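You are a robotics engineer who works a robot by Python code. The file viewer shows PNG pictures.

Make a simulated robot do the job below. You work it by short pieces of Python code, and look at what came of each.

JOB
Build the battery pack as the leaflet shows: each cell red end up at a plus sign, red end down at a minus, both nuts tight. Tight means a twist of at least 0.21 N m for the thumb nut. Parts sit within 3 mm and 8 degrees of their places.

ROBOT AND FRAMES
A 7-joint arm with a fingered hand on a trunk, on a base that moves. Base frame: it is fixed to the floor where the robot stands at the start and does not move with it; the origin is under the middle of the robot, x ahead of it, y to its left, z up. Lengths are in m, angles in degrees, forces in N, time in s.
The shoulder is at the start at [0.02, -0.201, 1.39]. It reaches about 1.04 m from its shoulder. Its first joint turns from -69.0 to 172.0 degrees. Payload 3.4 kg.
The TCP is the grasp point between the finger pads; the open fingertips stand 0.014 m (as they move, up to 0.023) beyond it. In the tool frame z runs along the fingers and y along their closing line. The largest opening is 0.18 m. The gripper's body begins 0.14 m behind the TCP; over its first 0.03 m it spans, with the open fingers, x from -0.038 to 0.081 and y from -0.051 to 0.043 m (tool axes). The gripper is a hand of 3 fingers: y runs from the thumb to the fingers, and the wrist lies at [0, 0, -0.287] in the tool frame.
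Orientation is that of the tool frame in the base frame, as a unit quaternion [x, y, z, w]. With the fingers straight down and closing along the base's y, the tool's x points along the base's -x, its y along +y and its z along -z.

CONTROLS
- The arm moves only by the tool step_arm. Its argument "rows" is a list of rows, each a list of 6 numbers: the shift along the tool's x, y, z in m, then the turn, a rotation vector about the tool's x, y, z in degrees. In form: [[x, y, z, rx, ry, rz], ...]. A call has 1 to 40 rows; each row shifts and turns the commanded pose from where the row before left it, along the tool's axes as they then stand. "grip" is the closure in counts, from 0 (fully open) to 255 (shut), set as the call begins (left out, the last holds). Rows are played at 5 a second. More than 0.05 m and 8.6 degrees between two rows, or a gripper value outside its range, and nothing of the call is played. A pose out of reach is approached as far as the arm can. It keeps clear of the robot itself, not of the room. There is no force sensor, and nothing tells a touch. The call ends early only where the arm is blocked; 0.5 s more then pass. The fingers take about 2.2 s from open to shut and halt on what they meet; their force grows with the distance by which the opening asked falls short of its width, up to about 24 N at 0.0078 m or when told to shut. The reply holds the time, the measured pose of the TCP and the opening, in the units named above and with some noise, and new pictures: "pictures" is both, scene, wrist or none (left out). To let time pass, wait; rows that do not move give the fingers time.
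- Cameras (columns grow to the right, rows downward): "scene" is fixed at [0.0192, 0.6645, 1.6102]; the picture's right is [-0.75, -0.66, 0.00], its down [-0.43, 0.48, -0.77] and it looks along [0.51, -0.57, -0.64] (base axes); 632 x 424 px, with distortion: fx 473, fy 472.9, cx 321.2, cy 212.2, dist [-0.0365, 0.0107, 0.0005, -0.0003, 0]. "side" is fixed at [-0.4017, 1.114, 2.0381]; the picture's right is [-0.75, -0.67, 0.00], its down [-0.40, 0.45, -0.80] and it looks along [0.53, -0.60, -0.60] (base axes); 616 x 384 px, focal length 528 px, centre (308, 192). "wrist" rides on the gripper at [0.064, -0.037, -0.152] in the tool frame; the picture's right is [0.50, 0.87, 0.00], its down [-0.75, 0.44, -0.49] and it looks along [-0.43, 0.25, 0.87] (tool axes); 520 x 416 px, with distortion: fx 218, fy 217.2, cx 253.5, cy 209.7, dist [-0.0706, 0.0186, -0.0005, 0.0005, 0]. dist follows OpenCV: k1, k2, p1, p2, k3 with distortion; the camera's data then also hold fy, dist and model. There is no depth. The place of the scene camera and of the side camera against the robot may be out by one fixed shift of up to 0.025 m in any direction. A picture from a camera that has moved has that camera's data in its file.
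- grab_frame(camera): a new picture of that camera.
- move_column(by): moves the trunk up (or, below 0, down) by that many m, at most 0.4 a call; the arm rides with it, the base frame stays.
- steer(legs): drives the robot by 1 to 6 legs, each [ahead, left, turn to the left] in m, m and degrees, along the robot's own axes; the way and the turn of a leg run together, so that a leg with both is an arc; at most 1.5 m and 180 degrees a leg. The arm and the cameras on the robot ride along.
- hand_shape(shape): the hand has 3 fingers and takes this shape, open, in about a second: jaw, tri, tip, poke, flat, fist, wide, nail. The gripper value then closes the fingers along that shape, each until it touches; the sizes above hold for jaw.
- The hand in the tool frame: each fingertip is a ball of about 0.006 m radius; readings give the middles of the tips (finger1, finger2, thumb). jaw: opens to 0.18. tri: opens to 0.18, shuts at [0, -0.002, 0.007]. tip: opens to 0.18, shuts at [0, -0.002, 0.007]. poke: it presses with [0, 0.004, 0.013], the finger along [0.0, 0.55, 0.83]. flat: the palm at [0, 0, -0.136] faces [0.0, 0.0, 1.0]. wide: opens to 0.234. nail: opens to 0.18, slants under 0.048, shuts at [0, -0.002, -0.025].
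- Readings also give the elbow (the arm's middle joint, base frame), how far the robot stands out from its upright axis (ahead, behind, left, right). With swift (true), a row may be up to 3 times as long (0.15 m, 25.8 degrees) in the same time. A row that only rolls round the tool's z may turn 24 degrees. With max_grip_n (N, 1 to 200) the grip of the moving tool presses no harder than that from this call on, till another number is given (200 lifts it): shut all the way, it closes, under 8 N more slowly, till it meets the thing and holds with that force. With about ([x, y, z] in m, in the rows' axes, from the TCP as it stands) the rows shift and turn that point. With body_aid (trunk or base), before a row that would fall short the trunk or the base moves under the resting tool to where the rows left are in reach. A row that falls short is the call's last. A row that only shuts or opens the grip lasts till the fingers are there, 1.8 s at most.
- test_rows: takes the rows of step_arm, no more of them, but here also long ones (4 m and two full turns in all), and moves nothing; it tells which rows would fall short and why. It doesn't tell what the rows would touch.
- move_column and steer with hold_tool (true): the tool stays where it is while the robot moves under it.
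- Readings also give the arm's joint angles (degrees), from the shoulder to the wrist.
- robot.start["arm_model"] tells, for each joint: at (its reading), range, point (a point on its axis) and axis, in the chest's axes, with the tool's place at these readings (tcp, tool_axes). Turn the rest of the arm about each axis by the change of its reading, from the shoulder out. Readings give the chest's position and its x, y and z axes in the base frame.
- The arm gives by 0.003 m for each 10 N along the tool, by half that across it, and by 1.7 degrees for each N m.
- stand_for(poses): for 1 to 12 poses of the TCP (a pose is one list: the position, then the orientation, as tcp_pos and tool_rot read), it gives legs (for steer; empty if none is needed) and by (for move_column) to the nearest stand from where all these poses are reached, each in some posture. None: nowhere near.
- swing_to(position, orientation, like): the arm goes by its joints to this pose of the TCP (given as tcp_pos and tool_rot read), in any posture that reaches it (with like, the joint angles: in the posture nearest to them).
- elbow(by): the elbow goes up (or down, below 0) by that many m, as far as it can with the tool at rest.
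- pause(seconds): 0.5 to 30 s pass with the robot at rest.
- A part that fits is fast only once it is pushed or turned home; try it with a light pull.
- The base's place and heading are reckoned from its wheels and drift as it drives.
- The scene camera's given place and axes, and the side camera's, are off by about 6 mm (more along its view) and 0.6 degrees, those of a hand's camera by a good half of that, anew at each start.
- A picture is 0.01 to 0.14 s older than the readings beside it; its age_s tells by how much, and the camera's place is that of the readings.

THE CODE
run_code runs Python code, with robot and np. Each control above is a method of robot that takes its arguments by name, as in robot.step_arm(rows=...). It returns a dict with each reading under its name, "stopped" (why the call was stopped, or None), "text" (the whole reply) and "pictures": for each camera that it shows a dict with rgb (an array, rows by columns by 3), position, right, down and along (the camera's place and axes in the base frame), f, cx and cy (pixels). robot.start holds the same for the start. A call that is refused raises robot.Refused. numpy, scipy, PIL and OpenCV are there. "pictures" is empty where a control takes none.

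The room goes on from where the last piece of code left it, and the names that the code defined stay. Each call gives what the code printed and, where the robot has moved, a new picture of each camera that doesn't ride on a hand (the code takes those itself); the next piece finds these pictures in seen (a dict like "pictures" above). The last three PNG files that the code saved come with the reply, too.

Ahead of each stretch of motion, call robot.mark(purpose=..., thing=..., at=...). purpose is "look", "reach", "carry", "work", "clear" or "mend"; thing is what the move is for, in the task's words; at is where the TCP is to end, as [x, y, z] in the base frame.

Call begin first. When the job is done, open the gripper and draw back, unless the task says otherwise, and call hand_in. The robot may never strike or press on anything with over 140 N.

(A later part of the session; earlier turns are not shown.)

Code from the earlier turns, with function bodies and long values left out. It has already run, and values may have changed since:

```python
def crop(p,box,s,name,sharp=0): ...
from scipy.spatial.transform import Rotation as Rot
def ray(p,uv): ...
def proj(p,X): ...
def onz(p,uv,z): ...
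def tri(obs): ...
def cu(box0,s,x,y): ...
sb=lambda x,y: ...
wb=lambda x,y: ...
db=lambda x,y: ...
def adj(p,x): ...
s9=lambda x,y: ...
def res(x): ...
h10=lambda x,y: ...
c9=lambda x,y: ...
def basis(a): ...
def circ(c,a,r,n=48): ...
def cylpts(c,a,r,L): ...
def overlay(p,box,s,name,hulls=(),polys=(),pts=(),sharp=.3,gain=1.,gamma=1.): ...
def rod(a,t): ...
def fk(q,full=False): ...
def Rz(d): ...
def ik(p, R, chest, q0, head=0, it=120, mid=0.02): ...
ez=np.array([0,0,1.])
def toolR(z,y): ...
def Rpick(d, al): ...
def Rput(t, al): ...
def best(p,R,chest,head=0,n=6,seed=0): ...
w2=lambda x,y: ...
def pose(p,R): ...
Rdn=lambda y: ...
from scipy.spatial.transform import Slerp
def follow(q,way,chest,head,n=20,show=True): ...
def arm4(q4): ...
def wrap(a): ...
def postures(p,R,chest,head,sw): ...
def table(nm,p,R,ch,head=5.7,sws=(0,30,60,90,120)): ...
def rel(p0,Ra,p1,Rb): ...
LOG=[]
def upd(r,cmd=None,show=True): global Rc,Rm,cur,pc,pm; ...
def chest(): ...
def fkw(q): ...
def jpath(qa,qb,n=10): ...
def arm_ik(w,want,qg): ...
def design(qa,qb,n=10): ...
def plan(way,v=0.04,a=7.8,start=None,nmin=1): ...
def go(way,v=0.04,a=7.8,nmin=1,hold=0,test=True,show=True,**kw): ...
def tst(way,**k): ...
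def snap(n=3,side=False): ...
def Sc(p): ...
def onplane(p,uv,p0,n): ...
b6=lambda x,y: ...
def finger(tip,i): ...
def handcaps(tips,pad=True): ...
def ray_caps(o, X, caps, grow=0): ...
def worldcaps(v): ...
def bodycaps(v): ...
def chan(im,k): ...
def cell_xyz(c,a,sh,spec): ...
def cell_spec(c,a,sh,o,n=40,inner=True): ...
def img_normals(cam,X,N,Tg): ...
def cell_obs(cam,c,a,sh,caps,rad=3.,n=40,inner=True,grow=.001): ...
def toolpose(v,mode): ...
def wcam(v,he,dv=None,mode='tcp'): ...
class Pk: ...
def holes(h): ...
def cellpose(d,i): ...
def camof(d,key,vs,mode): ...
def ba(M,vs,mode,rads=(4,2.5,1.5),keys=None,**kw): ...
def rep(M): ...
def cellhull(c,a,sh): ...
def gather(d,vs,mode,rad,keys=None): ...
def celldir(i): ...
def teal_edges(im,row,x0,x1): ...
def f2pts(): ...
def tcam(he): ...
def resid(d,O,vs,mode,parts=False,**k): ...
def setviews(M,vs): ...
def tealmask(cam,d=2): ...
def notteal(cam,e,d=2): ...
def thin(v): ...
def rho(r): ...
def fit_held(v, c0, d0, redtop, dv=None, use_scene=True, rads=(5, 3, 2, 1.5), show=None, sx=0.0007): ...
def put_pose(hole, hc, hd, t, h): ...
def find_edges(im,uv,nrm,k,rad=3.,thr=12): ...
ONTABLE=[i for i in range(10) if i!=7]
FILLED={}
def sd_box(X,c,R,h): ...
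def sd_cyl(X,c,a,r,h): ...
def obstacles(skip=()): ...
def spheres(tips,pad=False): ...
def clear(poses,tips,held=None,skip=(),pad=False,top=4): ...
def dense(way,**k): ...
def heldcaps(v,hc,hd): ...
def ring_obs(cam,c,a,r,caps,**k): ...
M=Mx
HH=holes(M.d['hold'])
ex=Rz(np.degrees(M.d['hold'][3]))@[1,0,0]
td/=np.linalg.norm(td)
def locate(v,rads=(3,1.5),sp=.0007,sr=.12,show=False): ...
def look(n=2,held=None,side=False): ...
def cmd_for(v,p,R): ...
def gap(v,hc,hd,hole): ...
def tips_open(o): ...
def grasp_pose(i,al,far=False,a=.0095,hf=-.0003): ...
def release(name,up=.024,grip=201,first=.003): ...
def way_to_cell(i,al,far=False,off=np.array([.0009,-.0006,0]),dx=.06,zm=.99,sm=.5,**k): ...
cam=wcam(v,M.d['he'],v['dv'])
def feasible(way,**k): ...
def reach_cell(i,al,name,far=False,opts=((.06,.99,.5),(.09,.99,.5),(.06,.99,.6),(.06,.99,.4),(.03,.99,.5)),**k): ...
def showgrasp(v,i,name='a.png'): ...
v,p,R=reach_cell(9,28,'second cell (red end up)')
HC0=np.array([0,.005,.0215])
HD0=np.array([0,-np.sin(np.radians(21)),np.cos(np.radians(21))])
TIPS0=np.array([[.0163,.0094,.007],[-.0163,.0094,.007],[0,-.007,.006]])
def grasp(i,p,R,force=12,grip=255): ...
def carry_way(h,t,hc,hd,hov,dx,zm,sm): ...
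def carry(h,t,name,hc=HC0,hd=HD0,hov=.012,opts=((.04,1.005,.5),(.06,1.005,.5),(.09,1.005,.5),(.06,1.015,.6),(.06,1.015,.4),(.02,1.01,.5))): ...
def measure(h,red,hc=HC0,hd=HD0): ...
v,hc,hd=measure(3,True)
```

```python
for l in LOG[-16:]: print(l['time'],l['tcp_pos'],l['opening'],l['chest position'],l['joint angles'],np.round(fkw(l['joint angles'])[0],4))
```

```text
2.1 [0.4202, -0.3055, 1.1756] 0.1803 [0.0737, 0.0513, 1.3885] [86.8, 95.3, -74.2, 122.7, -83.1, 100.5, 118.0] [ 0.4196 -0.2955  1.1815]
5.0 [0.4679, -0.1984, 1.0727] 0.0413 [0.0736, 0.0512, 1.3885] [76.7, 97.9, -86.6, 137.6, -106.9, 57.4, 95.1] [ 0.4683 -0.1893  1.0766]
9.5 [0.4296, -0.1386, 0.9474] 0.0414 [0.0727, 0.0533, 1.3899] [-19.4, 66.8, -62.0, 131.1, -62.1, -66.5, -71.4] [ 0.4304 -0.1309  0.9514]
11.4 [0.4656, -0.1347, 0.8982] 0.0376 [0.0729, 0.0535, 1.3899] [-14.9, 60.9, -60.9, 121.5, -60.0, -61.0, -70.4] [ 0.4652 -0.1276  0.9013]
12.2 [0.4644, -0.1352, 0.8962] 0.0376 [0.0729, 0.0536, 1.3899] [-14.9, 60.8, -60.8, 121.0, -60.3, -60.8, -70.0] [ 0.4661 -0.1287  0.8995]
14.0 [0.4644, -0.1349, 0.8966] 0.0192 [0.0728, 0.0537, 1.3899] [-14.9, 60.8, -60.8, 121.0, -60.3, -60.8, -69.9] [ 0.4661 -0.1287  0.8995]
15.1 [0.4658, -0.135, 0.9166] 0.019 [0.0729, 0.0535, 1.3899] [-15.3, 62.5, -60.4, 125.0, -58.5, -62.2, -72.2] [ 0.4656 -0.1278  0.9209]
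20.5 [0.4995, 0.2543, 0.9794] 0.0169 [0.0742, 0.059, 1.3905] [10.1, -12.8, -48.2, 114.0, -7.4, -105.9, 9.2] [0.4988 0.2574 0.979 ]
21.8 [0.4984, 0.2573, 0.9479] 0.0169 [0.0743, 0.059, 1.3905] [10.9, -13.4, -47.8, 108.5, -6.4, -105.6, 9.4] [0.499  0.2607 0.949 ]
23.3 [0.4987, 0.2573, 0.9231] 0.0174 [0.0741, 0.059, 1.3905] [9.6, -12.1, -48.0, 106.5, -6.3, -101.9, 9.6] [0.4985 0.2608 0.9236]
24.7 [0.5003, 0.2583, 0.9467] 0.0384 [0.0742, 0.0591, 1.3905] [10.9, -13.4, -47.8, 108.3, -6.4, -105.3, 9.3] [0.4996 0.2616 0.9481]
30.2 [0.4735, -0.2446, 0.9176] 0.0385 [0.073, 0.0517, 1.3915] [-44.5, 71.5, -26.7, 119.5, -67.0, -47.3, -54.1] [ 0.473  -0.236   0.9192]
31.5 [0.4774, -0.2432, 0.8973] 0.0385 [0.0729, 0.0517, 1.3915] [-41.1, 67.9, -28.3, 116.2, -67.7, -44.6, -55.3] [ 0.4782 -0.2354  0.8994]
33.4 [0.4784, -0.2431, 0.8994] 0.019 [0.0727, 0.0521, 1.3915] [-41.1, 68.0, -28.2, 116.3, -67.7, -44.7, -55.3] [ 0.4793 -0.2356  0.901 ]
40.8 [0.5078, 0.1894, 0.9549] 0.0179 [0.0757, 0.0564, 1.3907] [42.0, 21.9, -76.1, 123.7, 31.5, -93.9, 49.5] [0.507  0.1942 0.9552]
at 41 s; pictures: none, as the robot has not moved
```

```python
def align(v,h,t,hc,hd,red,hh=.0035):
    p,R=cmd_for(v,*put_pose(HH[h],hc,hd,t,hh)); go([(p,R)],v=.008,a=3,show=False)
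    v=look(held=(hc,hd)); locate(v); c,a=fit_held(v,hc,hd,red,dv=v['dv'],rads=(3,2,1.5),show='a.png'); b=gap(v,c,a,HH[h]); return v,c,a,b
def maxdepth(h,t,hc,hd,lim=.021,margin=.0015):
    best=None
    for D in np.arange(.006,lim+1e-6,.001):
        p,R=put_pose(HH[h],hc,hd,t,-D); c1=clear([(p,R)],cur['fingertips']); c2=clear([(p+ez*.002,R)],tips_open(.037))
        if min(c1[0][1],c2[0][1])<margin*1e3: print('limit',round(D,3),c1[:2],c2[:2]); break
        best=D
    return best
def insert(v,h,t,hc,hd,D):
    p,R=cmd_for(v,*put_pose(HH[h],hc,hd,t,-D))
    go([(p+ez*(D+.001),R,.003),(p,R,.006)],nmin=3)
    v=look(held=(hc,hd)); locate(v); c,a=fit_held(v,hc,hd,RED,dv=v['dv'],use_scene=False,rads=(3,1.5)); gap(v,c,a,HH[h]); print('tips',cur['fingertips'])
    cam=wcam(v,M.d['he'],v['dv'])
    overlay(cam,(190,120,330,260),5,'b.png',hulls=[cellhull(v['pt']+v['Rt']@hc,v['Rt']@hd,M.d['sh'])],polys=[circ(x,ez,.0137) for x in HH]); return v
RED=True
v,hc,hd,b=align(v,3,td,hc,hd,RED)
D=maxdepth(3,td,hc,hd); print(D)
if np.hypot(b[0],b[1])<1.3e-3: v=insert(v,3,td,hc,hd,D)
```

```text
locate n 284 cost 52 dv [-0.1 -0.1  0.6] [-0.16 -0.04  0.08] true-cmd [0.  0.9 0.1] [-0.16  0.37 -0.07]
held c [ 0.1  8.3 21.8] tilt yz 25.4 xz 0.5 n [112, 24] cost 29 sd [0.1 0.1 0.4 3.1 4.7] sc [0.4 0.3 0.2]
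cell foot - hole (mm) [-2.   0.7  2.7] lean deg [-0.2  0.2]
limit 0.018 [('holder', np.float64(8.8), 0), ('block-1', np.float64(13.8), 0)] [('holder', np.float64(0.7), 0), ('block-1', np.float64(4.2), 0)]
0.017
at 42 s; pictures: scene, side, a.png
```

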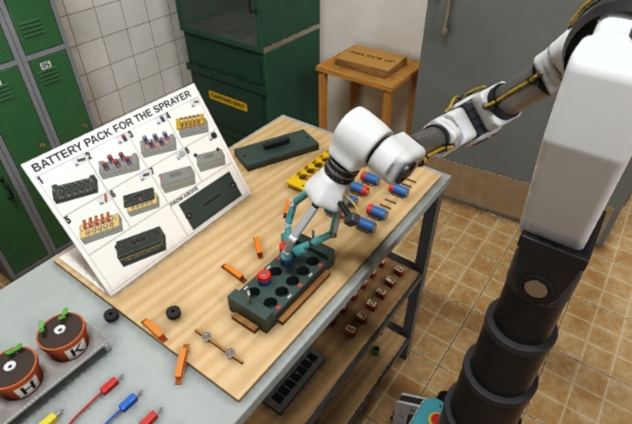

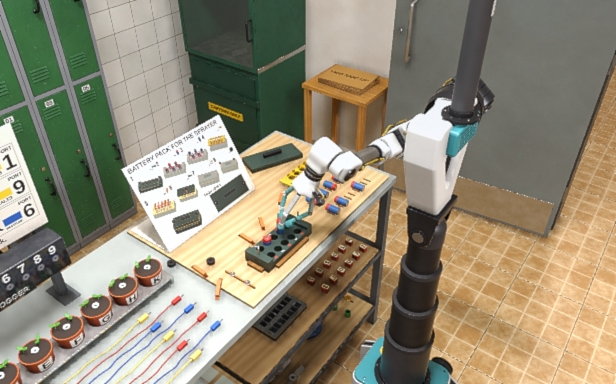

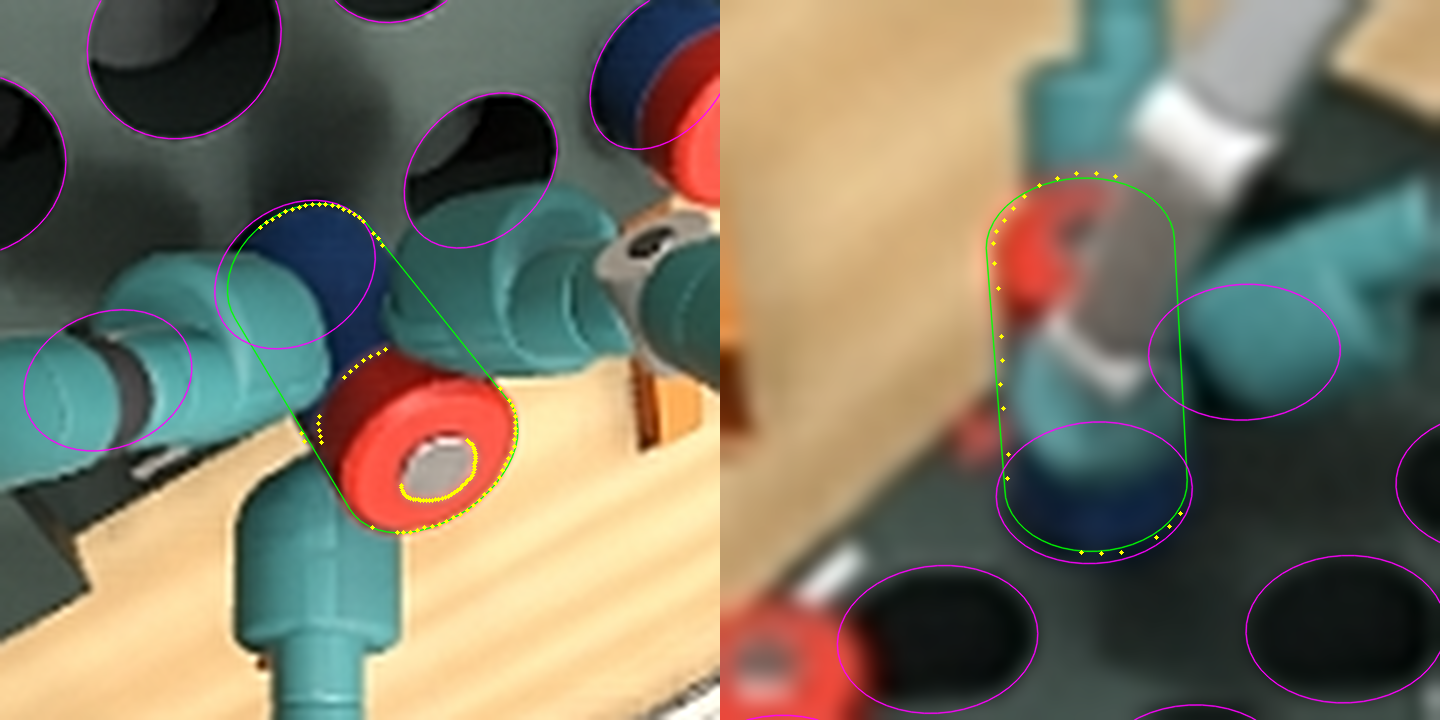

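```python
def nudge(v,b,hh=.002):
    return pc-np.array([b[0],b[1],b[2]-hh])
go([(nudge(v,b),Rc)],show=False)
v=look(held=(hc,hd)); locate(v); hc,hd=fit_held(v,hc,hd,RED,dv=v['dv'],rads=(2,1.5),show='a.png'); b=gap(v,hc,hd,HH[3])
def insert(v,h,hc,hd,D):
    b=v['pt']+v['Rt']@(hc+hd*M.d['sh'][1])-HH[h]; p=pc-np.array([b[0],b[1],b[2]+D])
    go([(p+ez*(D+min(.001,b[2]*.5)),Rc,.002),(p,Rc,.006)],nmin=3)
    v=look(held=(hc,hd)); locate(v); c,a=fit_held(v,hc,hd,RED,dv=v['dv'],use_scene=False,rads=(3,1.5)); gap(v,c,a,HH[h]); print('tips',cur['fingertips'])
    cam=wcam(v,M.d['he'],v['dv'])
    overlay(cam,(190,120,330,260),5,'b.png',hulls=[cellhull(v['pt']+v['Rt']@hc,v['Rt']@hd,M.d['sh'])],polys=[circ(x,ez,.0137) for x in HH]); return v
if np.hypot(b[0],b[1])<1.3e-3: v=insert(v,3,hc,hd,D)
```

```text
locate n 290 cost 58 dv [-1.8 -0.2 -1. ] [-0.13 -0.09  0.07] true-cmd [0.3 0.4 0.2] [-0.13  0.32 -0.08]
held c [ 0.1  8.2 21.8] tilt yz 25.7 xz 0.5 n [114, 23] cost 28 sd [0.1 0.1 0.4 4.5 3.1] sc [-0.   0.7 -0.3]
cell foot - hole (mm) [ 0.2 -0.6  2.2] lean deg [-0.4  0.1]
t 43.6 stop None tcp [0.5023 0.1866 0.923 ] err mm [ 0.2  0.  -0.4] deg [-0.04  0.31 -0.17] open 0.0179 q [37.2, 24.7, -79.1, 123.4, 22.3, -86.7, 49.9]
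locate n 256 cost 45 dv [-0.6 -0.1 -0.2] [-0.13 -0.09  0.08] true-cmd [-0.4 -0.1 -0.6] [-0.17  0.22 -0.1 ]
held c [-0.7  9.1 23. ] tilt yz 23.8 xz -0.7 n [89] cost 8 sd [ 0.4  0.4  0.7 12.8 12. ] sc [0. 0. 0.]
cell foot - hole (mm) [  1.9  -0.1 -18.5] lean deg [1.9 0.4]
tips [[0.0154, 0.0091, 0.0058], [-0.0161, 0.0093, 0.0061], [-0.0003, -0.0054, 0.005]]
at 44 s; pictures: scene, side, a.png, b.png
```

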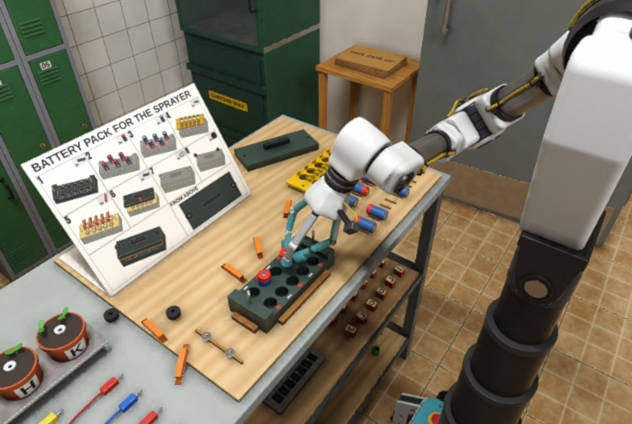

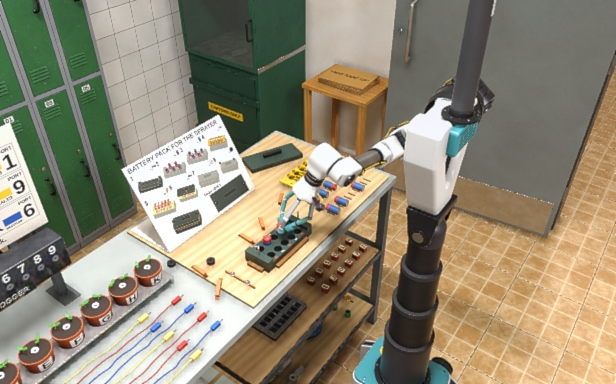

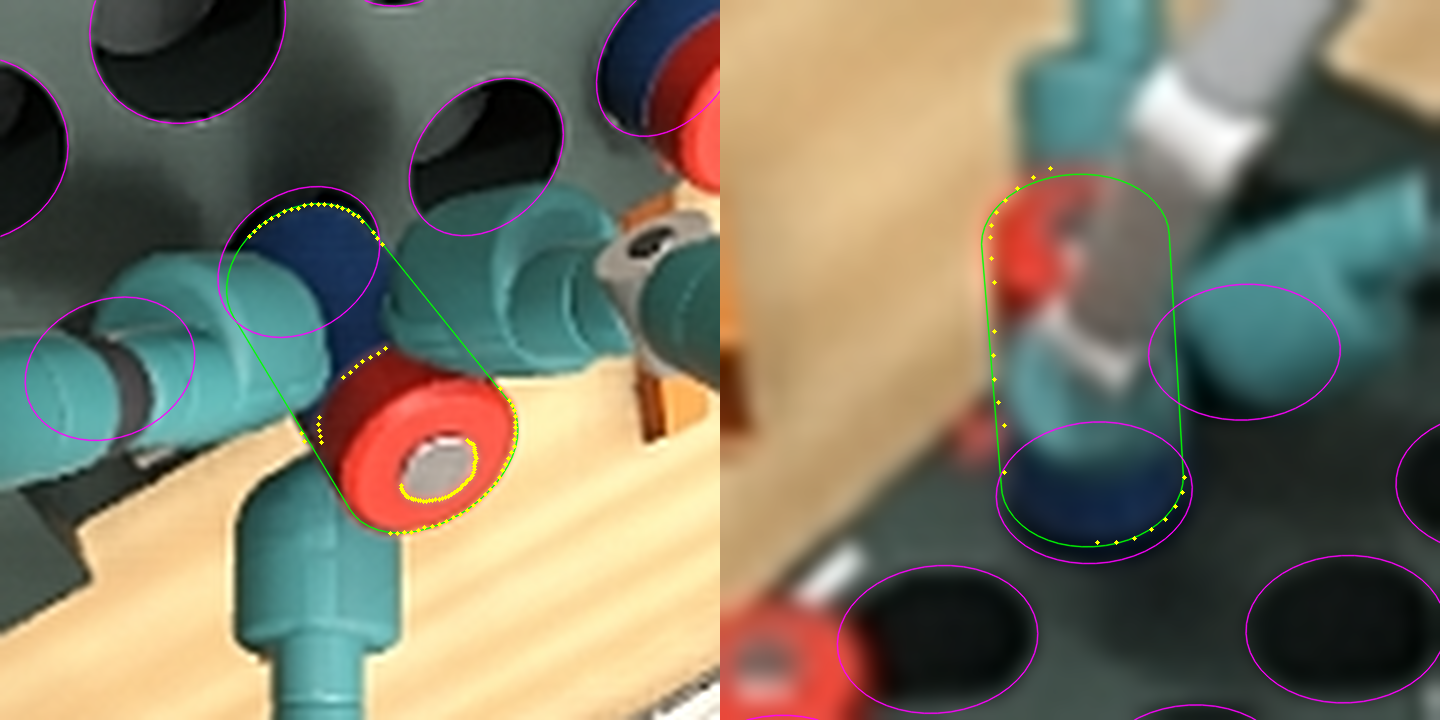

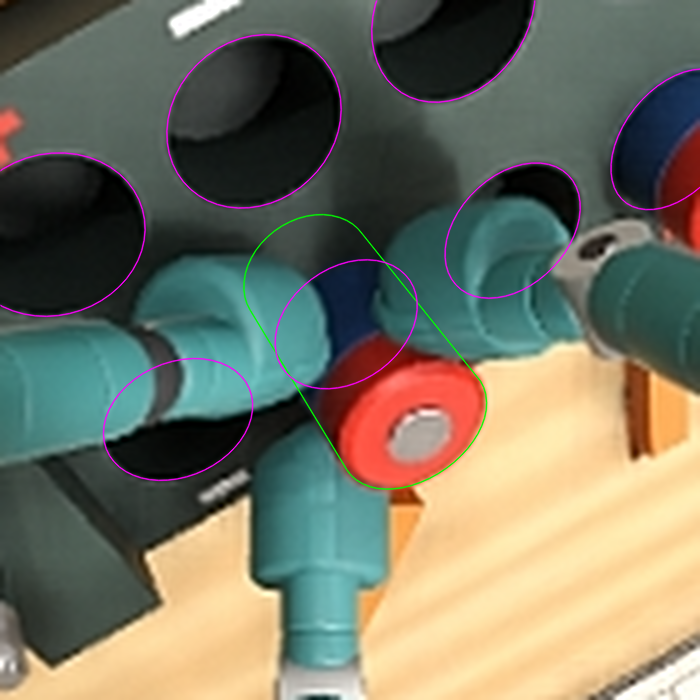

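```python
release('second cell'); FILLED[3]='+'
v=look(); locate(v); cam=wcam(v,M.d['he'],v['dv'])
def showfilled(v,name='a.png'):
    cam=wcam(v,M.d['he'],v['dv'])
    overlay(cam,(120,70,380,270),4,name,hulls=[cellhull(HH[i]+ez*(-.025+.0237+(.0018 if s=='-' else 0)),ez,M.d['sh']) for i,s in FILLED.items()])
showfilled(v)
for i,far in ((2,False),(0,False),(5,True)):
    keep=list(ONTABLE)
    if far: ONTABLE.remove(0); ONTABLE.remove(2)
    for al in (34,37,40,43,46):
        P=[grasp_pose(i,al,far)]; print(i,al,clear(P,tips_open(.038),skip=('cell%d'%i,),top=3),clear(P,tips_open(.024),skip=('cell%d'%i,),top=2))
    ONTABLE[:]=keep
```

```text
t 45.2 stop None tcp [0.5023 0.1866 0.9487] err mm [0.2 0.  1.3] deg [ 0.    0.41 -0.15] open 0.0383 q [38.6, 24.3, -77.6, 125.8, 24.4, -89.9, 50.2]
locate n 270 cost 47 dv [ 0.1 -0.1 -1.6] [-0.09 -0.11  0.07] true-cmd [ 0.3 -0.1 -0.2] [-0.09  0.31 -0.08]
2 34 [('cell8', np.float64(-7.7), 0), ('cell6', np.float64(-7.4), 0), ('table', np.float64(3.1), 0)] [('cell8', np.float64(-3.9), 0), ('cell6', np.float64(-3.5), 0)]
2 37 [('cell6', np.float64(-5.6), 0), ('cell8', np.float64(-5.4), 0), ('table', np.float64(3.2), 0)] [('cell8', np.float64(-1.9), 0), ('cell6', np.float64(-1.6), 0)]
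2 40 [('cell6', np.float64(-3.8), 0), ('cell8', np.float64(-3.5), 0), ('table', np.float64(3.3), 0)] [('cell8', np.float64(0.2), 0), ('cell6', np.float64(0.4), 0)]
2 43 [('cell6', np.float64(-1.7), 0), ('cell8', np.float64(-1.4), 0), ('table', np.float64(3.4), 0)] [('cell8', np.float64(2.4), 0), ('cell6', np.float64(2.5), 0)]
2 46 [('cell6', np.float64(0.6), 0), ('cell8', np.float64(0.8), 0), ('table', np.float64(3.6), 0)] [('cell6', np.float64(4.6), 0), ('cell8', np.float64(4.7), 0)]
0 34 [('cell6', np.float64(-7.8), 0), ('table', np.float64(3.1), 0), ('cell1', np.float64(5.0), 0)] [('cell6', np.float64(-4.0), 0), ('table', np.float64(6.0), 0)]
0 37 [('cell6', np.float64(-5.5), 0), ('table', np.float64(3.2), 0), ('cell1', np.float64(5.0), 0)] [('cell6', np.float64(-2.0), 0), ('table', np.float64(6.0), 0)]
0 40 [('cell6', np.float64(-3.7), 0), ('table', np.float64(3.3), 0), ('cell1', np.float64(5.0), 0)] [('cell6', np.float64(0.1), 0), ('table', np.float64(6.0), 0)]
0 43 [('cell6', np.float64(-1.6), 0), ('table', np.float64(3.4), 0), ('cell1', np.float64(5.0), 0)] [('cell6', np.float64(2.3), 0), ('table', np.float64(6.0), 0)]
0 46 [('cell6', np.float64(0.6), 0), ('table', np.float64(3.6), 0), ('cell1', np.float64(5.0), 0)] [('cell6', np.float64(4.6), 0), ('table', np.float64(6.0), 0)]
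5 34 [('cell1', np.float64(-7.5), 0), ('table', np.float64(3.1), 0), ('cell6', np.float64(6.1), 0)] [('cell1', np.float64(-3.5), 0), ('table', np.float64(6.0), 0)]
5 37 [('cell1', np.float64(-6.4), 0), ('table', np.float64(3.2), 0), ('cell6', np.float64(6.1), 0)] [('cell1', np.float64(-1.7), 0), ('table', np.float64(6.0), 0)]
5 40 [('cell1', np.float64(-4.3), 0), ('table', np.float64(3.3), 0), ('cell6', np.float64(6.1), 0)] [('cell1', np.float64(0.2), 0), ('table', np.float64(6.0), 0)]
5 43 [('cell1', np.float64(-2.2), 0), ('table', np.float64(3.4), 0), ('cell6', np.float64(6.1), 0)] [('cell1', np.float64(2.1), 0), ('table', np.float64(6.0), 0)]
5 46 [('cell1', np.float64(0.1), 0), ('table', np.float64(3.6), 0), ('cell6', np.float64(6.1), 0)] [('cell1', np.float64(4.0), 0), ('table', np.float64(6.0), 0)]
at 45 s; pictures: scene, side, a.png
```

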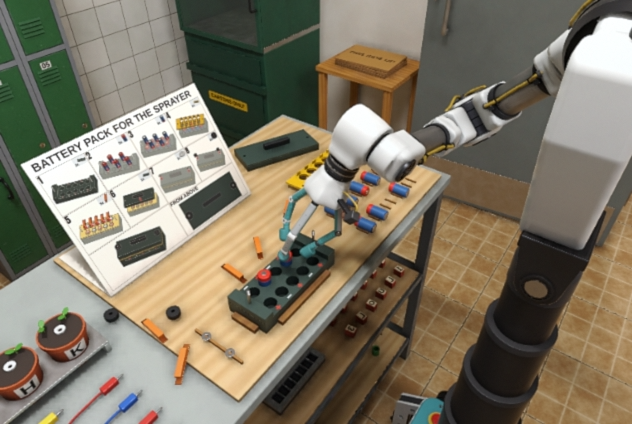

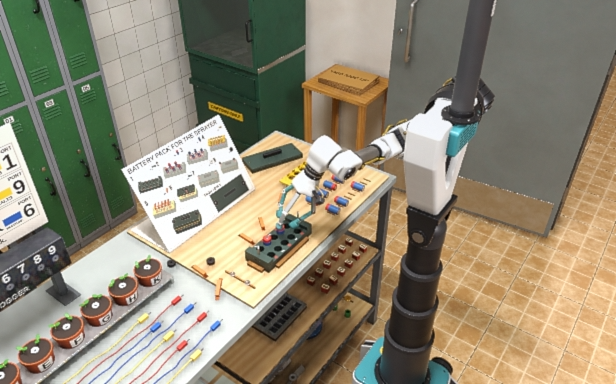

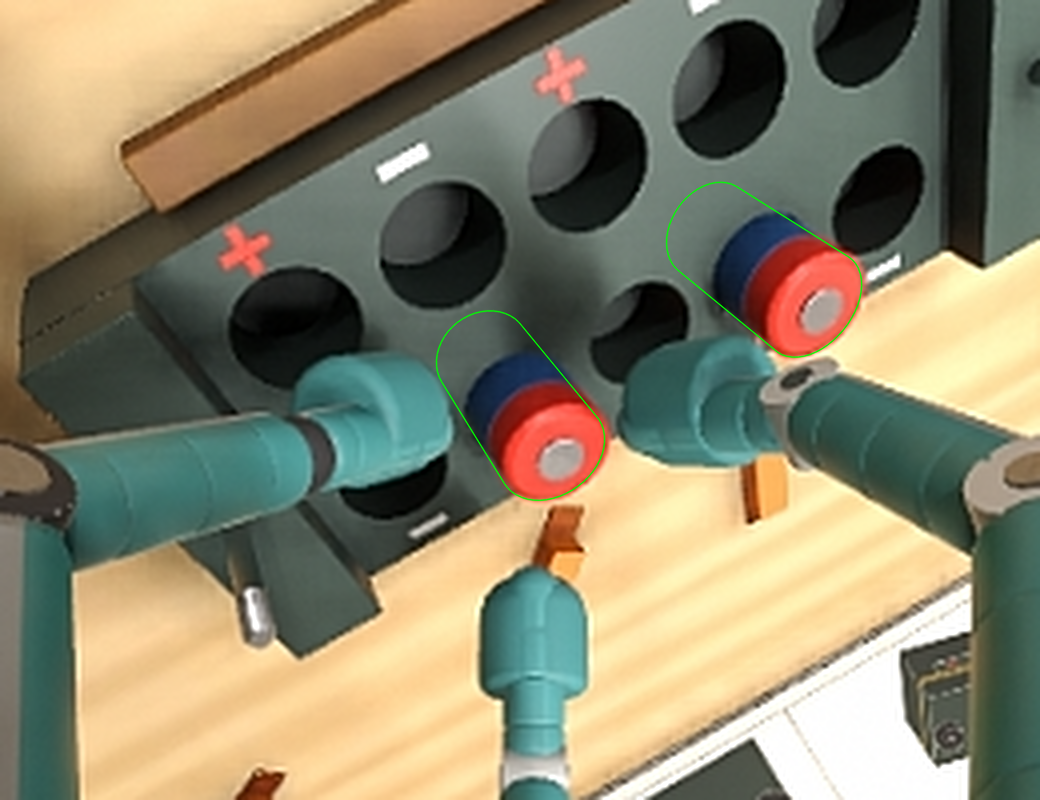

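```python
v,p,R=reach_cell(2,50,'third cell (red end up)',hf=-.0012,opts=((.02,.99,.5),(.04,.99,.5),(.06,.99,.5),(.04,.99,.6),(.04,.99,.4))); showgrasp(v,2)
crop(v['s'],(300,110,460,250),6,'b.png',.4)
```

```text
[('stud-1', np.float64(15.1), 8), ('cell2', np.float64(22.3), 52), ('cell3', np.float64(29.0), 52), ('cell1', np.float64(30.1), 52)]
t 49.8 stop None tcp [ 0.5525 -0.1256  0.9142] err mm [ 1.7  0.4 -0.6] deg [-0.05 -0.    0.07] open 0.0383 q [61.3, 65.8, -120.3, 132.2, -7.2, -65.5, -74.8]
locate n 477 cost 172 dv [-0.7  1.5 -0.1] [ 0.   -0.09 -0.09] true-cmd [ 1.   1.9 -0.7] [-0.05 -0.09 -0.01]
final clear [('cell2', np.float64(2.0), 3), ('table', np.float64(2.9), 3), ('cell6', np.float64(2.9), 3), ('cell8', np.float64(3.1), 3)]
at 50 s; pictures: scene, side, a.png, b.png
```

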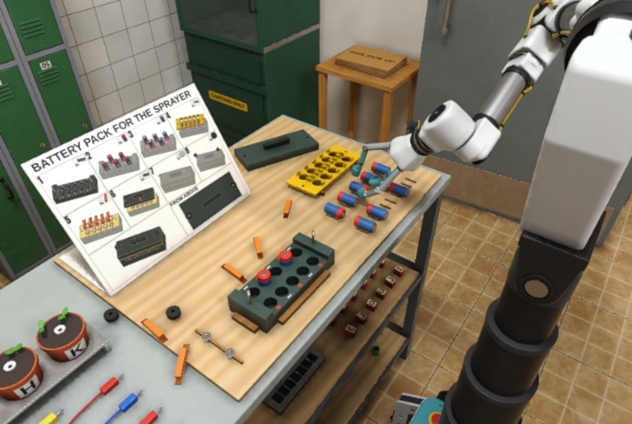

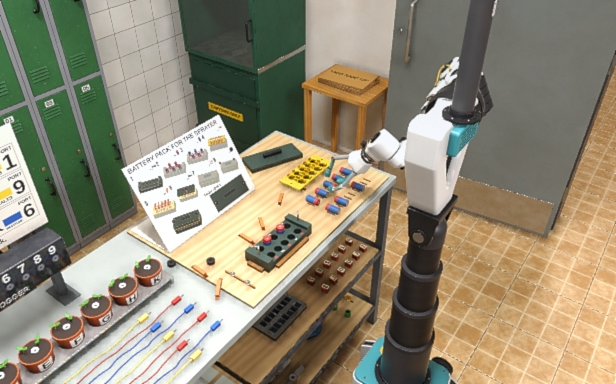

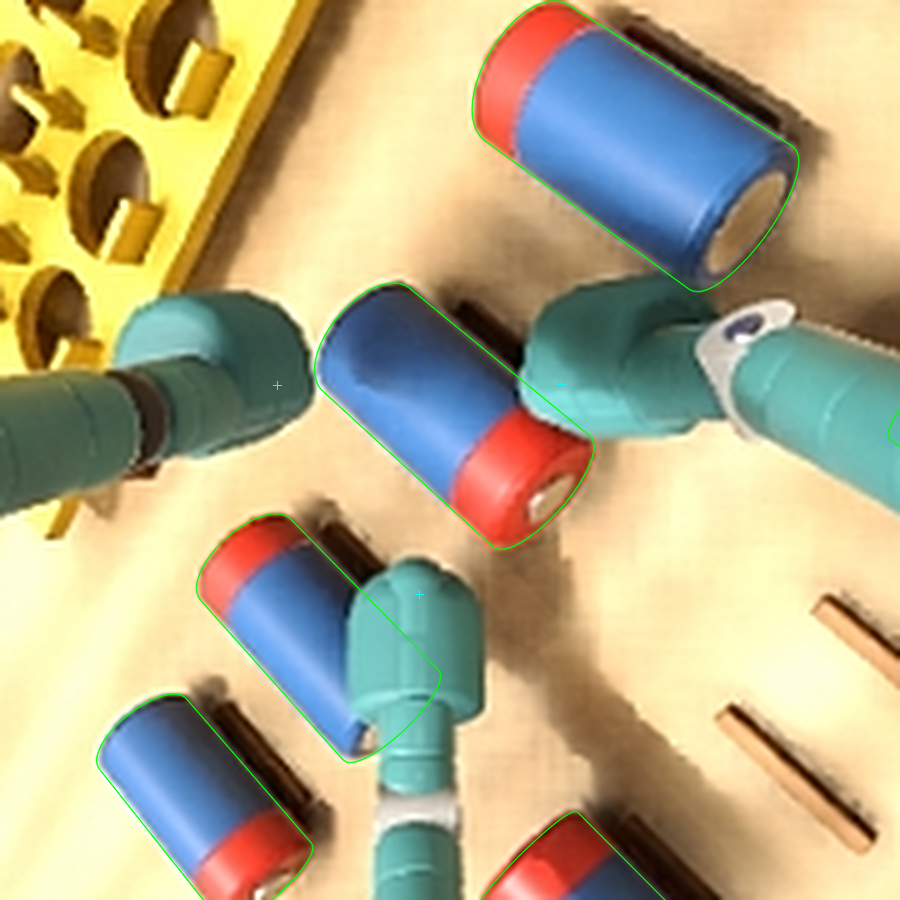

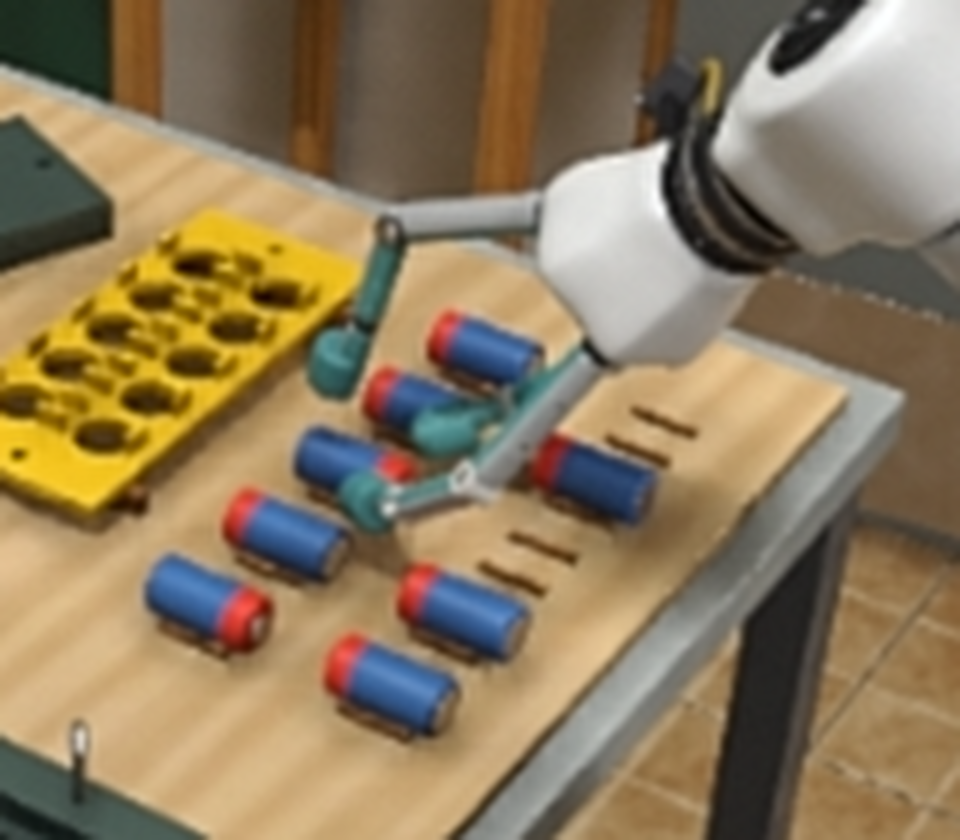

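```python
go([(p,R)],v=.007)
v=look(); locate(v); showgrasp(v,2); print('off target mm',(v['pt']-grasp_pose(2,50,hf=-.0012)[0])*1e3,cur['fingertips'])
```

```text
t 50.9 stop None tcp [ 0.5557 -0.1265  0.8967] err mm [0.8 0.2 1.2] deg [-0.15  0.01 -0.05] open 0.0383 q [59.7, 64.8, -120.2, 129.0, -8.8, -63.7, -73.4]
locate n 455 cost 157 dv [-0.6 -0.3 -1.9] [ 0.11 -0.17  0.03] true-cmd [ 0.3 -0.  -0.7] [-0.04 -0.16 -0.01]
off target mm [-0.7229 -1.921  -0.0167] [[0.0224, 0.0134, 0.0072], [-0.022, 0.0133, 0.0076], [0.0003, -0.0248, 0.0076]]
at 51 s; pictures: scene, side, a.png
```

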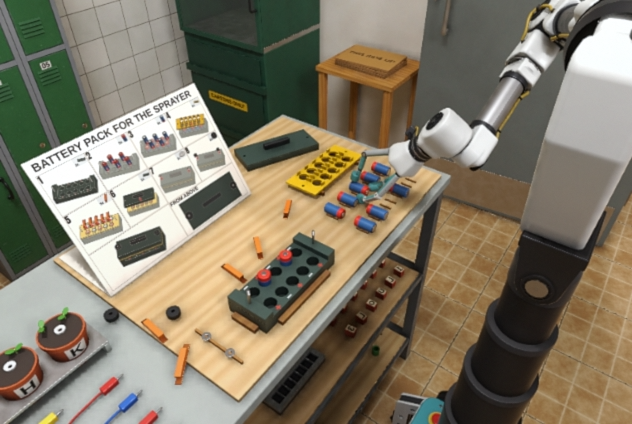

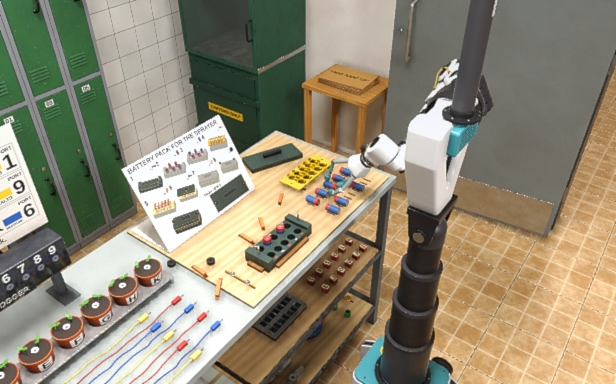

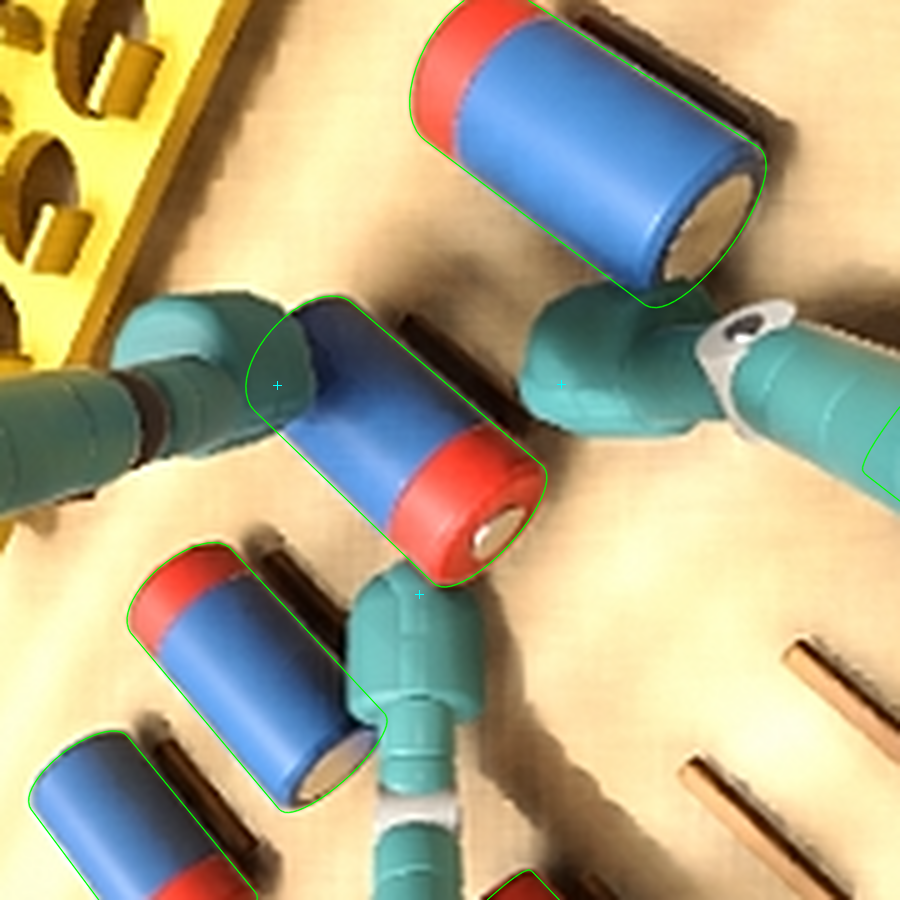

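```python
def close_on(i,shift,grip,force=12):
    r=upd(robot.step_arm(rows=[rel(pc,Rc,pc+shift,Rc),[0]*6],grip=grip,max_grip_n=force),(pc+shift,Rc)); print('tips',r['fingertips'])
    if i in ONTABLE: ONTABLE.remove(i)
def held_guess(i,far=False):
    c,_=cellpose(M.d,i); d=celldir(i)*(-1 if far else 1); c=Rm.T@(c-pm); c[0]=0; return c,Rm.T@d
close_on(2,np.array([.0005,.0017,0]),233)
c0,d0=held_guess(2)
robot.mark(purpose='carry',thing='third cell to a plus hole',at=[float(x) for x in HH[7]+ez*.025])
r=go([(pc+ez*.022,Rc)],v=.008); print(r['fingertips'])
v=look(held=(c0,d0)); locate(v); hc,hd=fit_held(v,c0,d0,True,dv=v['dv'],use_scene=False,rads=(8,6,4,3,2)); hc,hd=fit_held(v,hc,hd,True,dv=v['dv'],rads=(2,1.5),show='a.png')
```

```text
t 52.0 stop None tcp [ 0.5576 -0.1254  0.8975] err mm [ 2.2 -0.4  2. ] deg [-0.02 -0.16  0.09] open 0.0281 q [59.8, 64.5, -120.1, 129.0, -8.6, -63.9, -73.4]
tips [[0.0173, 0.0088, 0.0065], [-0.0172, 0.0084, 0.0075], [-0.0001, -0.0167, 0.0058]]
t 53.3 stop None tcp [ 0.5555 -0.1249  0.9169] err mm [ 0.1  0.1 -0.6] deg [-0.11  0.11  0.05] open 0.0247 q [61.4, 66.0, -119.4, 132.2, -6.3, -65.2, -75.6]
[[0.0173, 0.0088, 0.0065], [-0.0161, 0.0076, 0.007], [-0.0003, -0.0106, 0.0038]]
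locate n 400 cost 144 dv [ 0.4 -0.  -0.8] [ 0.01 -0.17 -0.07] true-cmd [ 0.5  0.1 -1.4] [-0.1  -0.05 -0.02]
held c [ 1.  -0.1 18.3] tilt yz 35.4 xz 0.8 n [136] cost 22 sd [0.1 0.1 0.3 2.9 4.2] sc [0. 0. 0.]
held c [ 1.1 -0.2 18. ] tilt yz 35.2 xz 0.7 n [136, 31] cost 34 sd [0.1 0.1 0.3 2.7 3.8] sc [-1.  -0.5 -0.1]
at 53 s; pictures: scene, side, a.png
```

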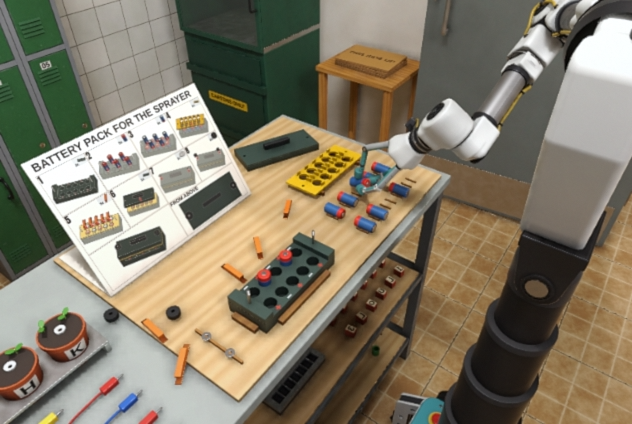

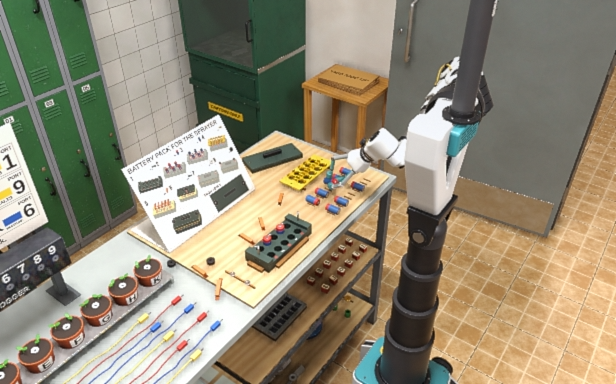

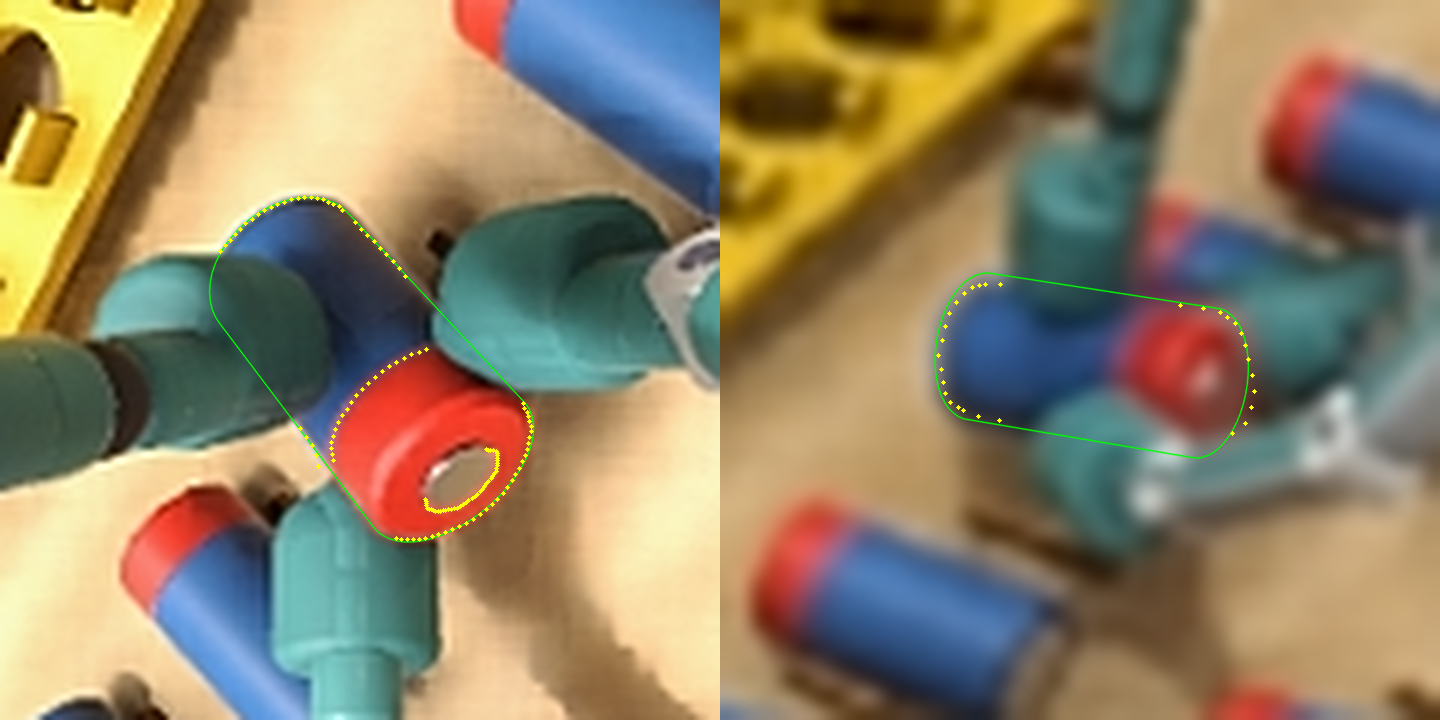

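```python
def tilted(hc,hd,deg):
    piv=np.array([0,.0085,.007]); Rx=rod(np.array([1.,0,0]),np.radians(deg)); return piv+Rx@(hc-piv),Rx@hd
def carry_way(h,t,hc,hd,hov,dx,zm,sm):
    ph,Rh=put_pose(HH[h],hc,hd,t,hov); ph=ph+np.array([-.0003,-.0005,-.0003]); mid=Slerp([0,1],Rot.from_matrix([Rc,Rh]))
    a=pc.copy(); a[2]=.955; a+=ex*.01; b=ph.copy(); b[2]=max(ph[2]+.025,.992); m=(a+b)/2+ex*dx; m[2]=zm
    first=[(pc+ez*.016,Rc,.01)] if pc[2]<.905 else []
    return first+[(a,mid(.04).as_matrix()),(m,mid(sm).as_matrix()),(b,mid(.95).as_matrix()),(ph,Rh,.02)]
c1,d1=tilted(hc,hd,-4); print(np.degrees(np.arctan2(-d1[1],d1[2])))
carry(7,td,'third cell to a plus hole',c1,d1,hov=.013,opts=((.02,1.005,.5),(.04,1.005,.5),(.06,1.005,.5),(.06,1.015,.6),(.06,1.015,.4)))
v,hc,hd=measure(7,True,c1,d1)
```

```text
31.172412792309366
(0.02, 1.005, 0.5) every row is in reach [('stud-1', np.float64(6.2), 32), ('holder', np.float64(12.7), 54), ('in3', np.float64(30.7), 52), ('in1', np.float64(31.1), 54)]
[('holder', np.float64(12.7), 54), ('stud-1', np.float64(14.5), 33), ('in3', np.float64(30.7), 52), ('in1', np.float64(31.1), 54)]
t 58.2 stop None tcp [0.461  0.2197 0.9521] err mm [ 0.9 -0.8 -0.6] deg [-0.33 -0.14  0.2 ] open 0.0242 q [36.4, 21.3, -84.6, 128.4, 12.9, -90.6, 55.7]
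tips [[0.0155, 0.0085, 0.0058], [-0.0161, 0.0076, 0.007], [0.0001, -0.0125, 0.0051]]
locate n 178 cost 47 dv [-0.6 -0.1  0.1] [-0.14  0.02  0.08] true-cmd [ 0.3 -0.9 -0.5] [-0.47 -0.12  0.29]
held c [ 1.2  0.5 18.5] tilt yz 33.8 xz 1.9 n [122] cost 17 sd [0.1 0.1 0.3 2.9 4. ] sc [0. 0. 0.]
held c [ 1.1  0.5 18.8] tilt yz 34.0 xz 2.1 n [122, 26] cost 43 sd [0.1 0.1 0.3 2.8 4. ] sc [-0.   0.6 -0.2]
cell foot - hole (mm) [-1.2 -2.  11.9] lean deg [-2.9 -1.4]
at 58 s; pictures: scene, side, a.png
```

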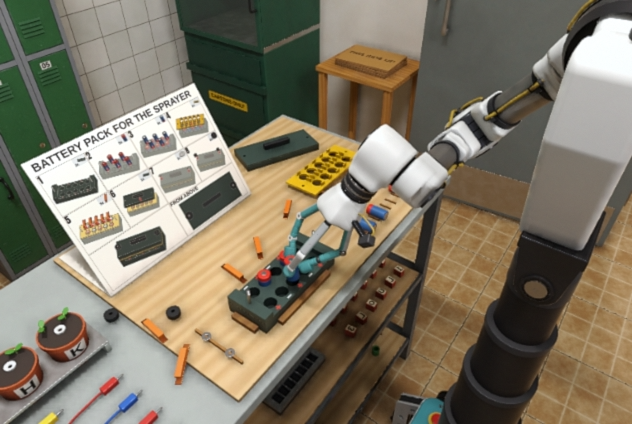

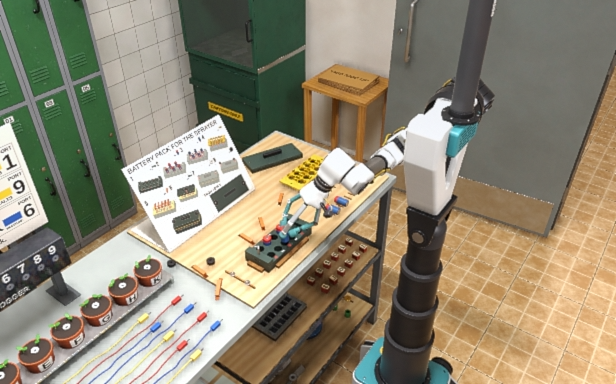

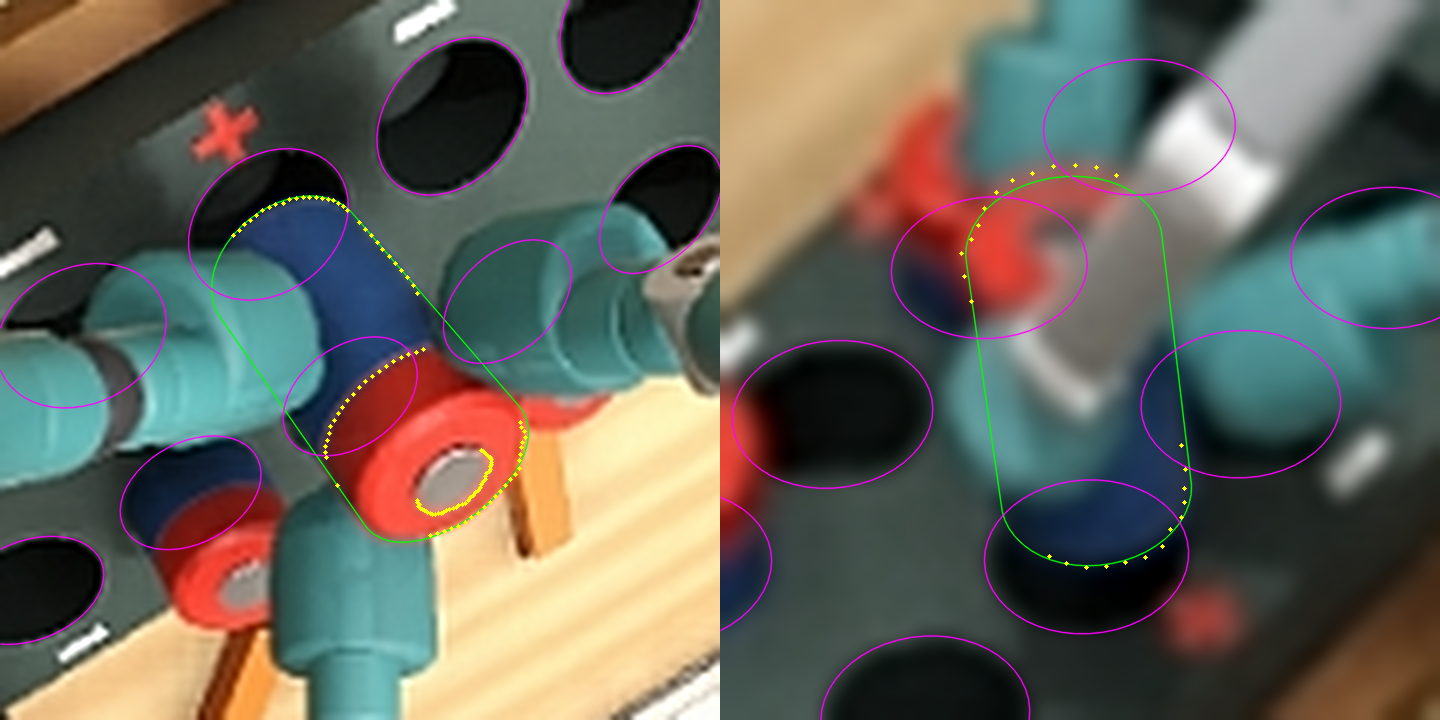

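```python
def cmd_for(v,p,R,k=.6):
    return p-k*(v['pt']-v['pc'])-(1-k)*np.array([0,.0003,-.0002]),Rot.from_rotvec(-k*Rot.from_matrix(v['Rt']@v['Rc'].T).as_rotvec()).as_matrix()@R
def insert(v,h,hc,hd,D):
    b=v['pt']+v['Rt']@(hc+hd*M.d['sh'][1])-HH[h]; p=pc-np.array([b[0],b[1],b[2]+D]); p0=pc.copy()
    pts=[p0,p+ez*(D+b[2]-.0005),p+ez*(D+.0005)]+[p+ez*D*s for s in (.8,.5,.2,0)]
    r=upd(robot.step_arm(rows=[rel(pts[i],Rc,pts[i+1],Rc) for i in range(len(pts)-1)]),(p,Rc))
    v=look(held=(hc,hd)); locate(v); c,a=fit_held(v,hc,hd,RED,dv=v['dv'],use_scene=False,rads=(3,1.5))
    print('top moved in hand mm',np.round(((c-a*.0237)-(hc-hd*.0237))*1e3,1),'tips',cur['fingertips']); gap(v,hc,hd,HH[h])
    cam=wcam(v,M.d['he'],v['dv'])
    overlay(cam,(190,120,330,260),5,'b.png',hulls=[cellhull(v['pt']+v['Rt']@hc,v['Rt']@hd,M.d['sh'])],polys=[circ(x,ez,.0137) for x in HH]); return v
v,hc,hd,b=align(v,7,td,hc,hd,RED)
D=maxdepth(7,td,hc,hd); print(D)
if np.hypot(b[0],b[1])<2.0e-3 and b[2]>.0015: v=insert(v,7,hc,hd,D)
```

```text
locate n 169 cost 43 dv [-0.7  0.4  0.2] [-0.14  0.06  0.04] true-cmd [ 0.3 -0.4 -0.9] [ 0.07 -0.15  0.29]
held c [ 1.2  0.4 18.7] tilt yz 34.3 xz 2.1 n [123, 24] cost 48 sd [0.1 0.1 0.3 2.8 4. ] sc [-0.1  0.8 -0.3]
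cell foot - hole (mm) [-0.1  0.1  3.1] lean deg [-0.1  0.2]
limit 0.014 [('holder', np.float64(7.5), 0), ('in3', np.float64(18.8), 0)] [('holder', np.float64(1.0), 0), ('in3', np.float64(15.2), 0)]
0.013000000000000001
t 61.4 stop None tcp [0.4604 0.2213 0.9257] err mm [ 1.   0.2 -1.9] deg [-0.12 -0.3   0.21] open 0.0242 q [33.9, 22.4, -88.2, 125.4, 4.8, -85.5, 57.8]
locate n 162 cost 50 dv [-0.9 -0.4  0.5] [-0.18  0.01  0.09] true-cmd [ 0.1 -0.2 -1.3] [-0.29 -0.29  0.3 ]
held c [ 1.1  0.7 19.2] tilt yz 33.9 xz 2.1 n [101] cost 11 sd [ 0.3  0.3  0.7  4.7 10.4] sc [0. 0. 0.]
top moved in hand mm [-0.1  0.1  0.5] tips [[0.0155, 0.0085, 0.0058], [-0.0161, 0.0076, 0.007], [0.0001, -0.0125, 0.0051]]
cell foot - hole (mm) [ -0.   -0.  -13.5] lean deg [ 0.  -0.1]
at 61 s; pictures: scene, side, a.png, b.png
```

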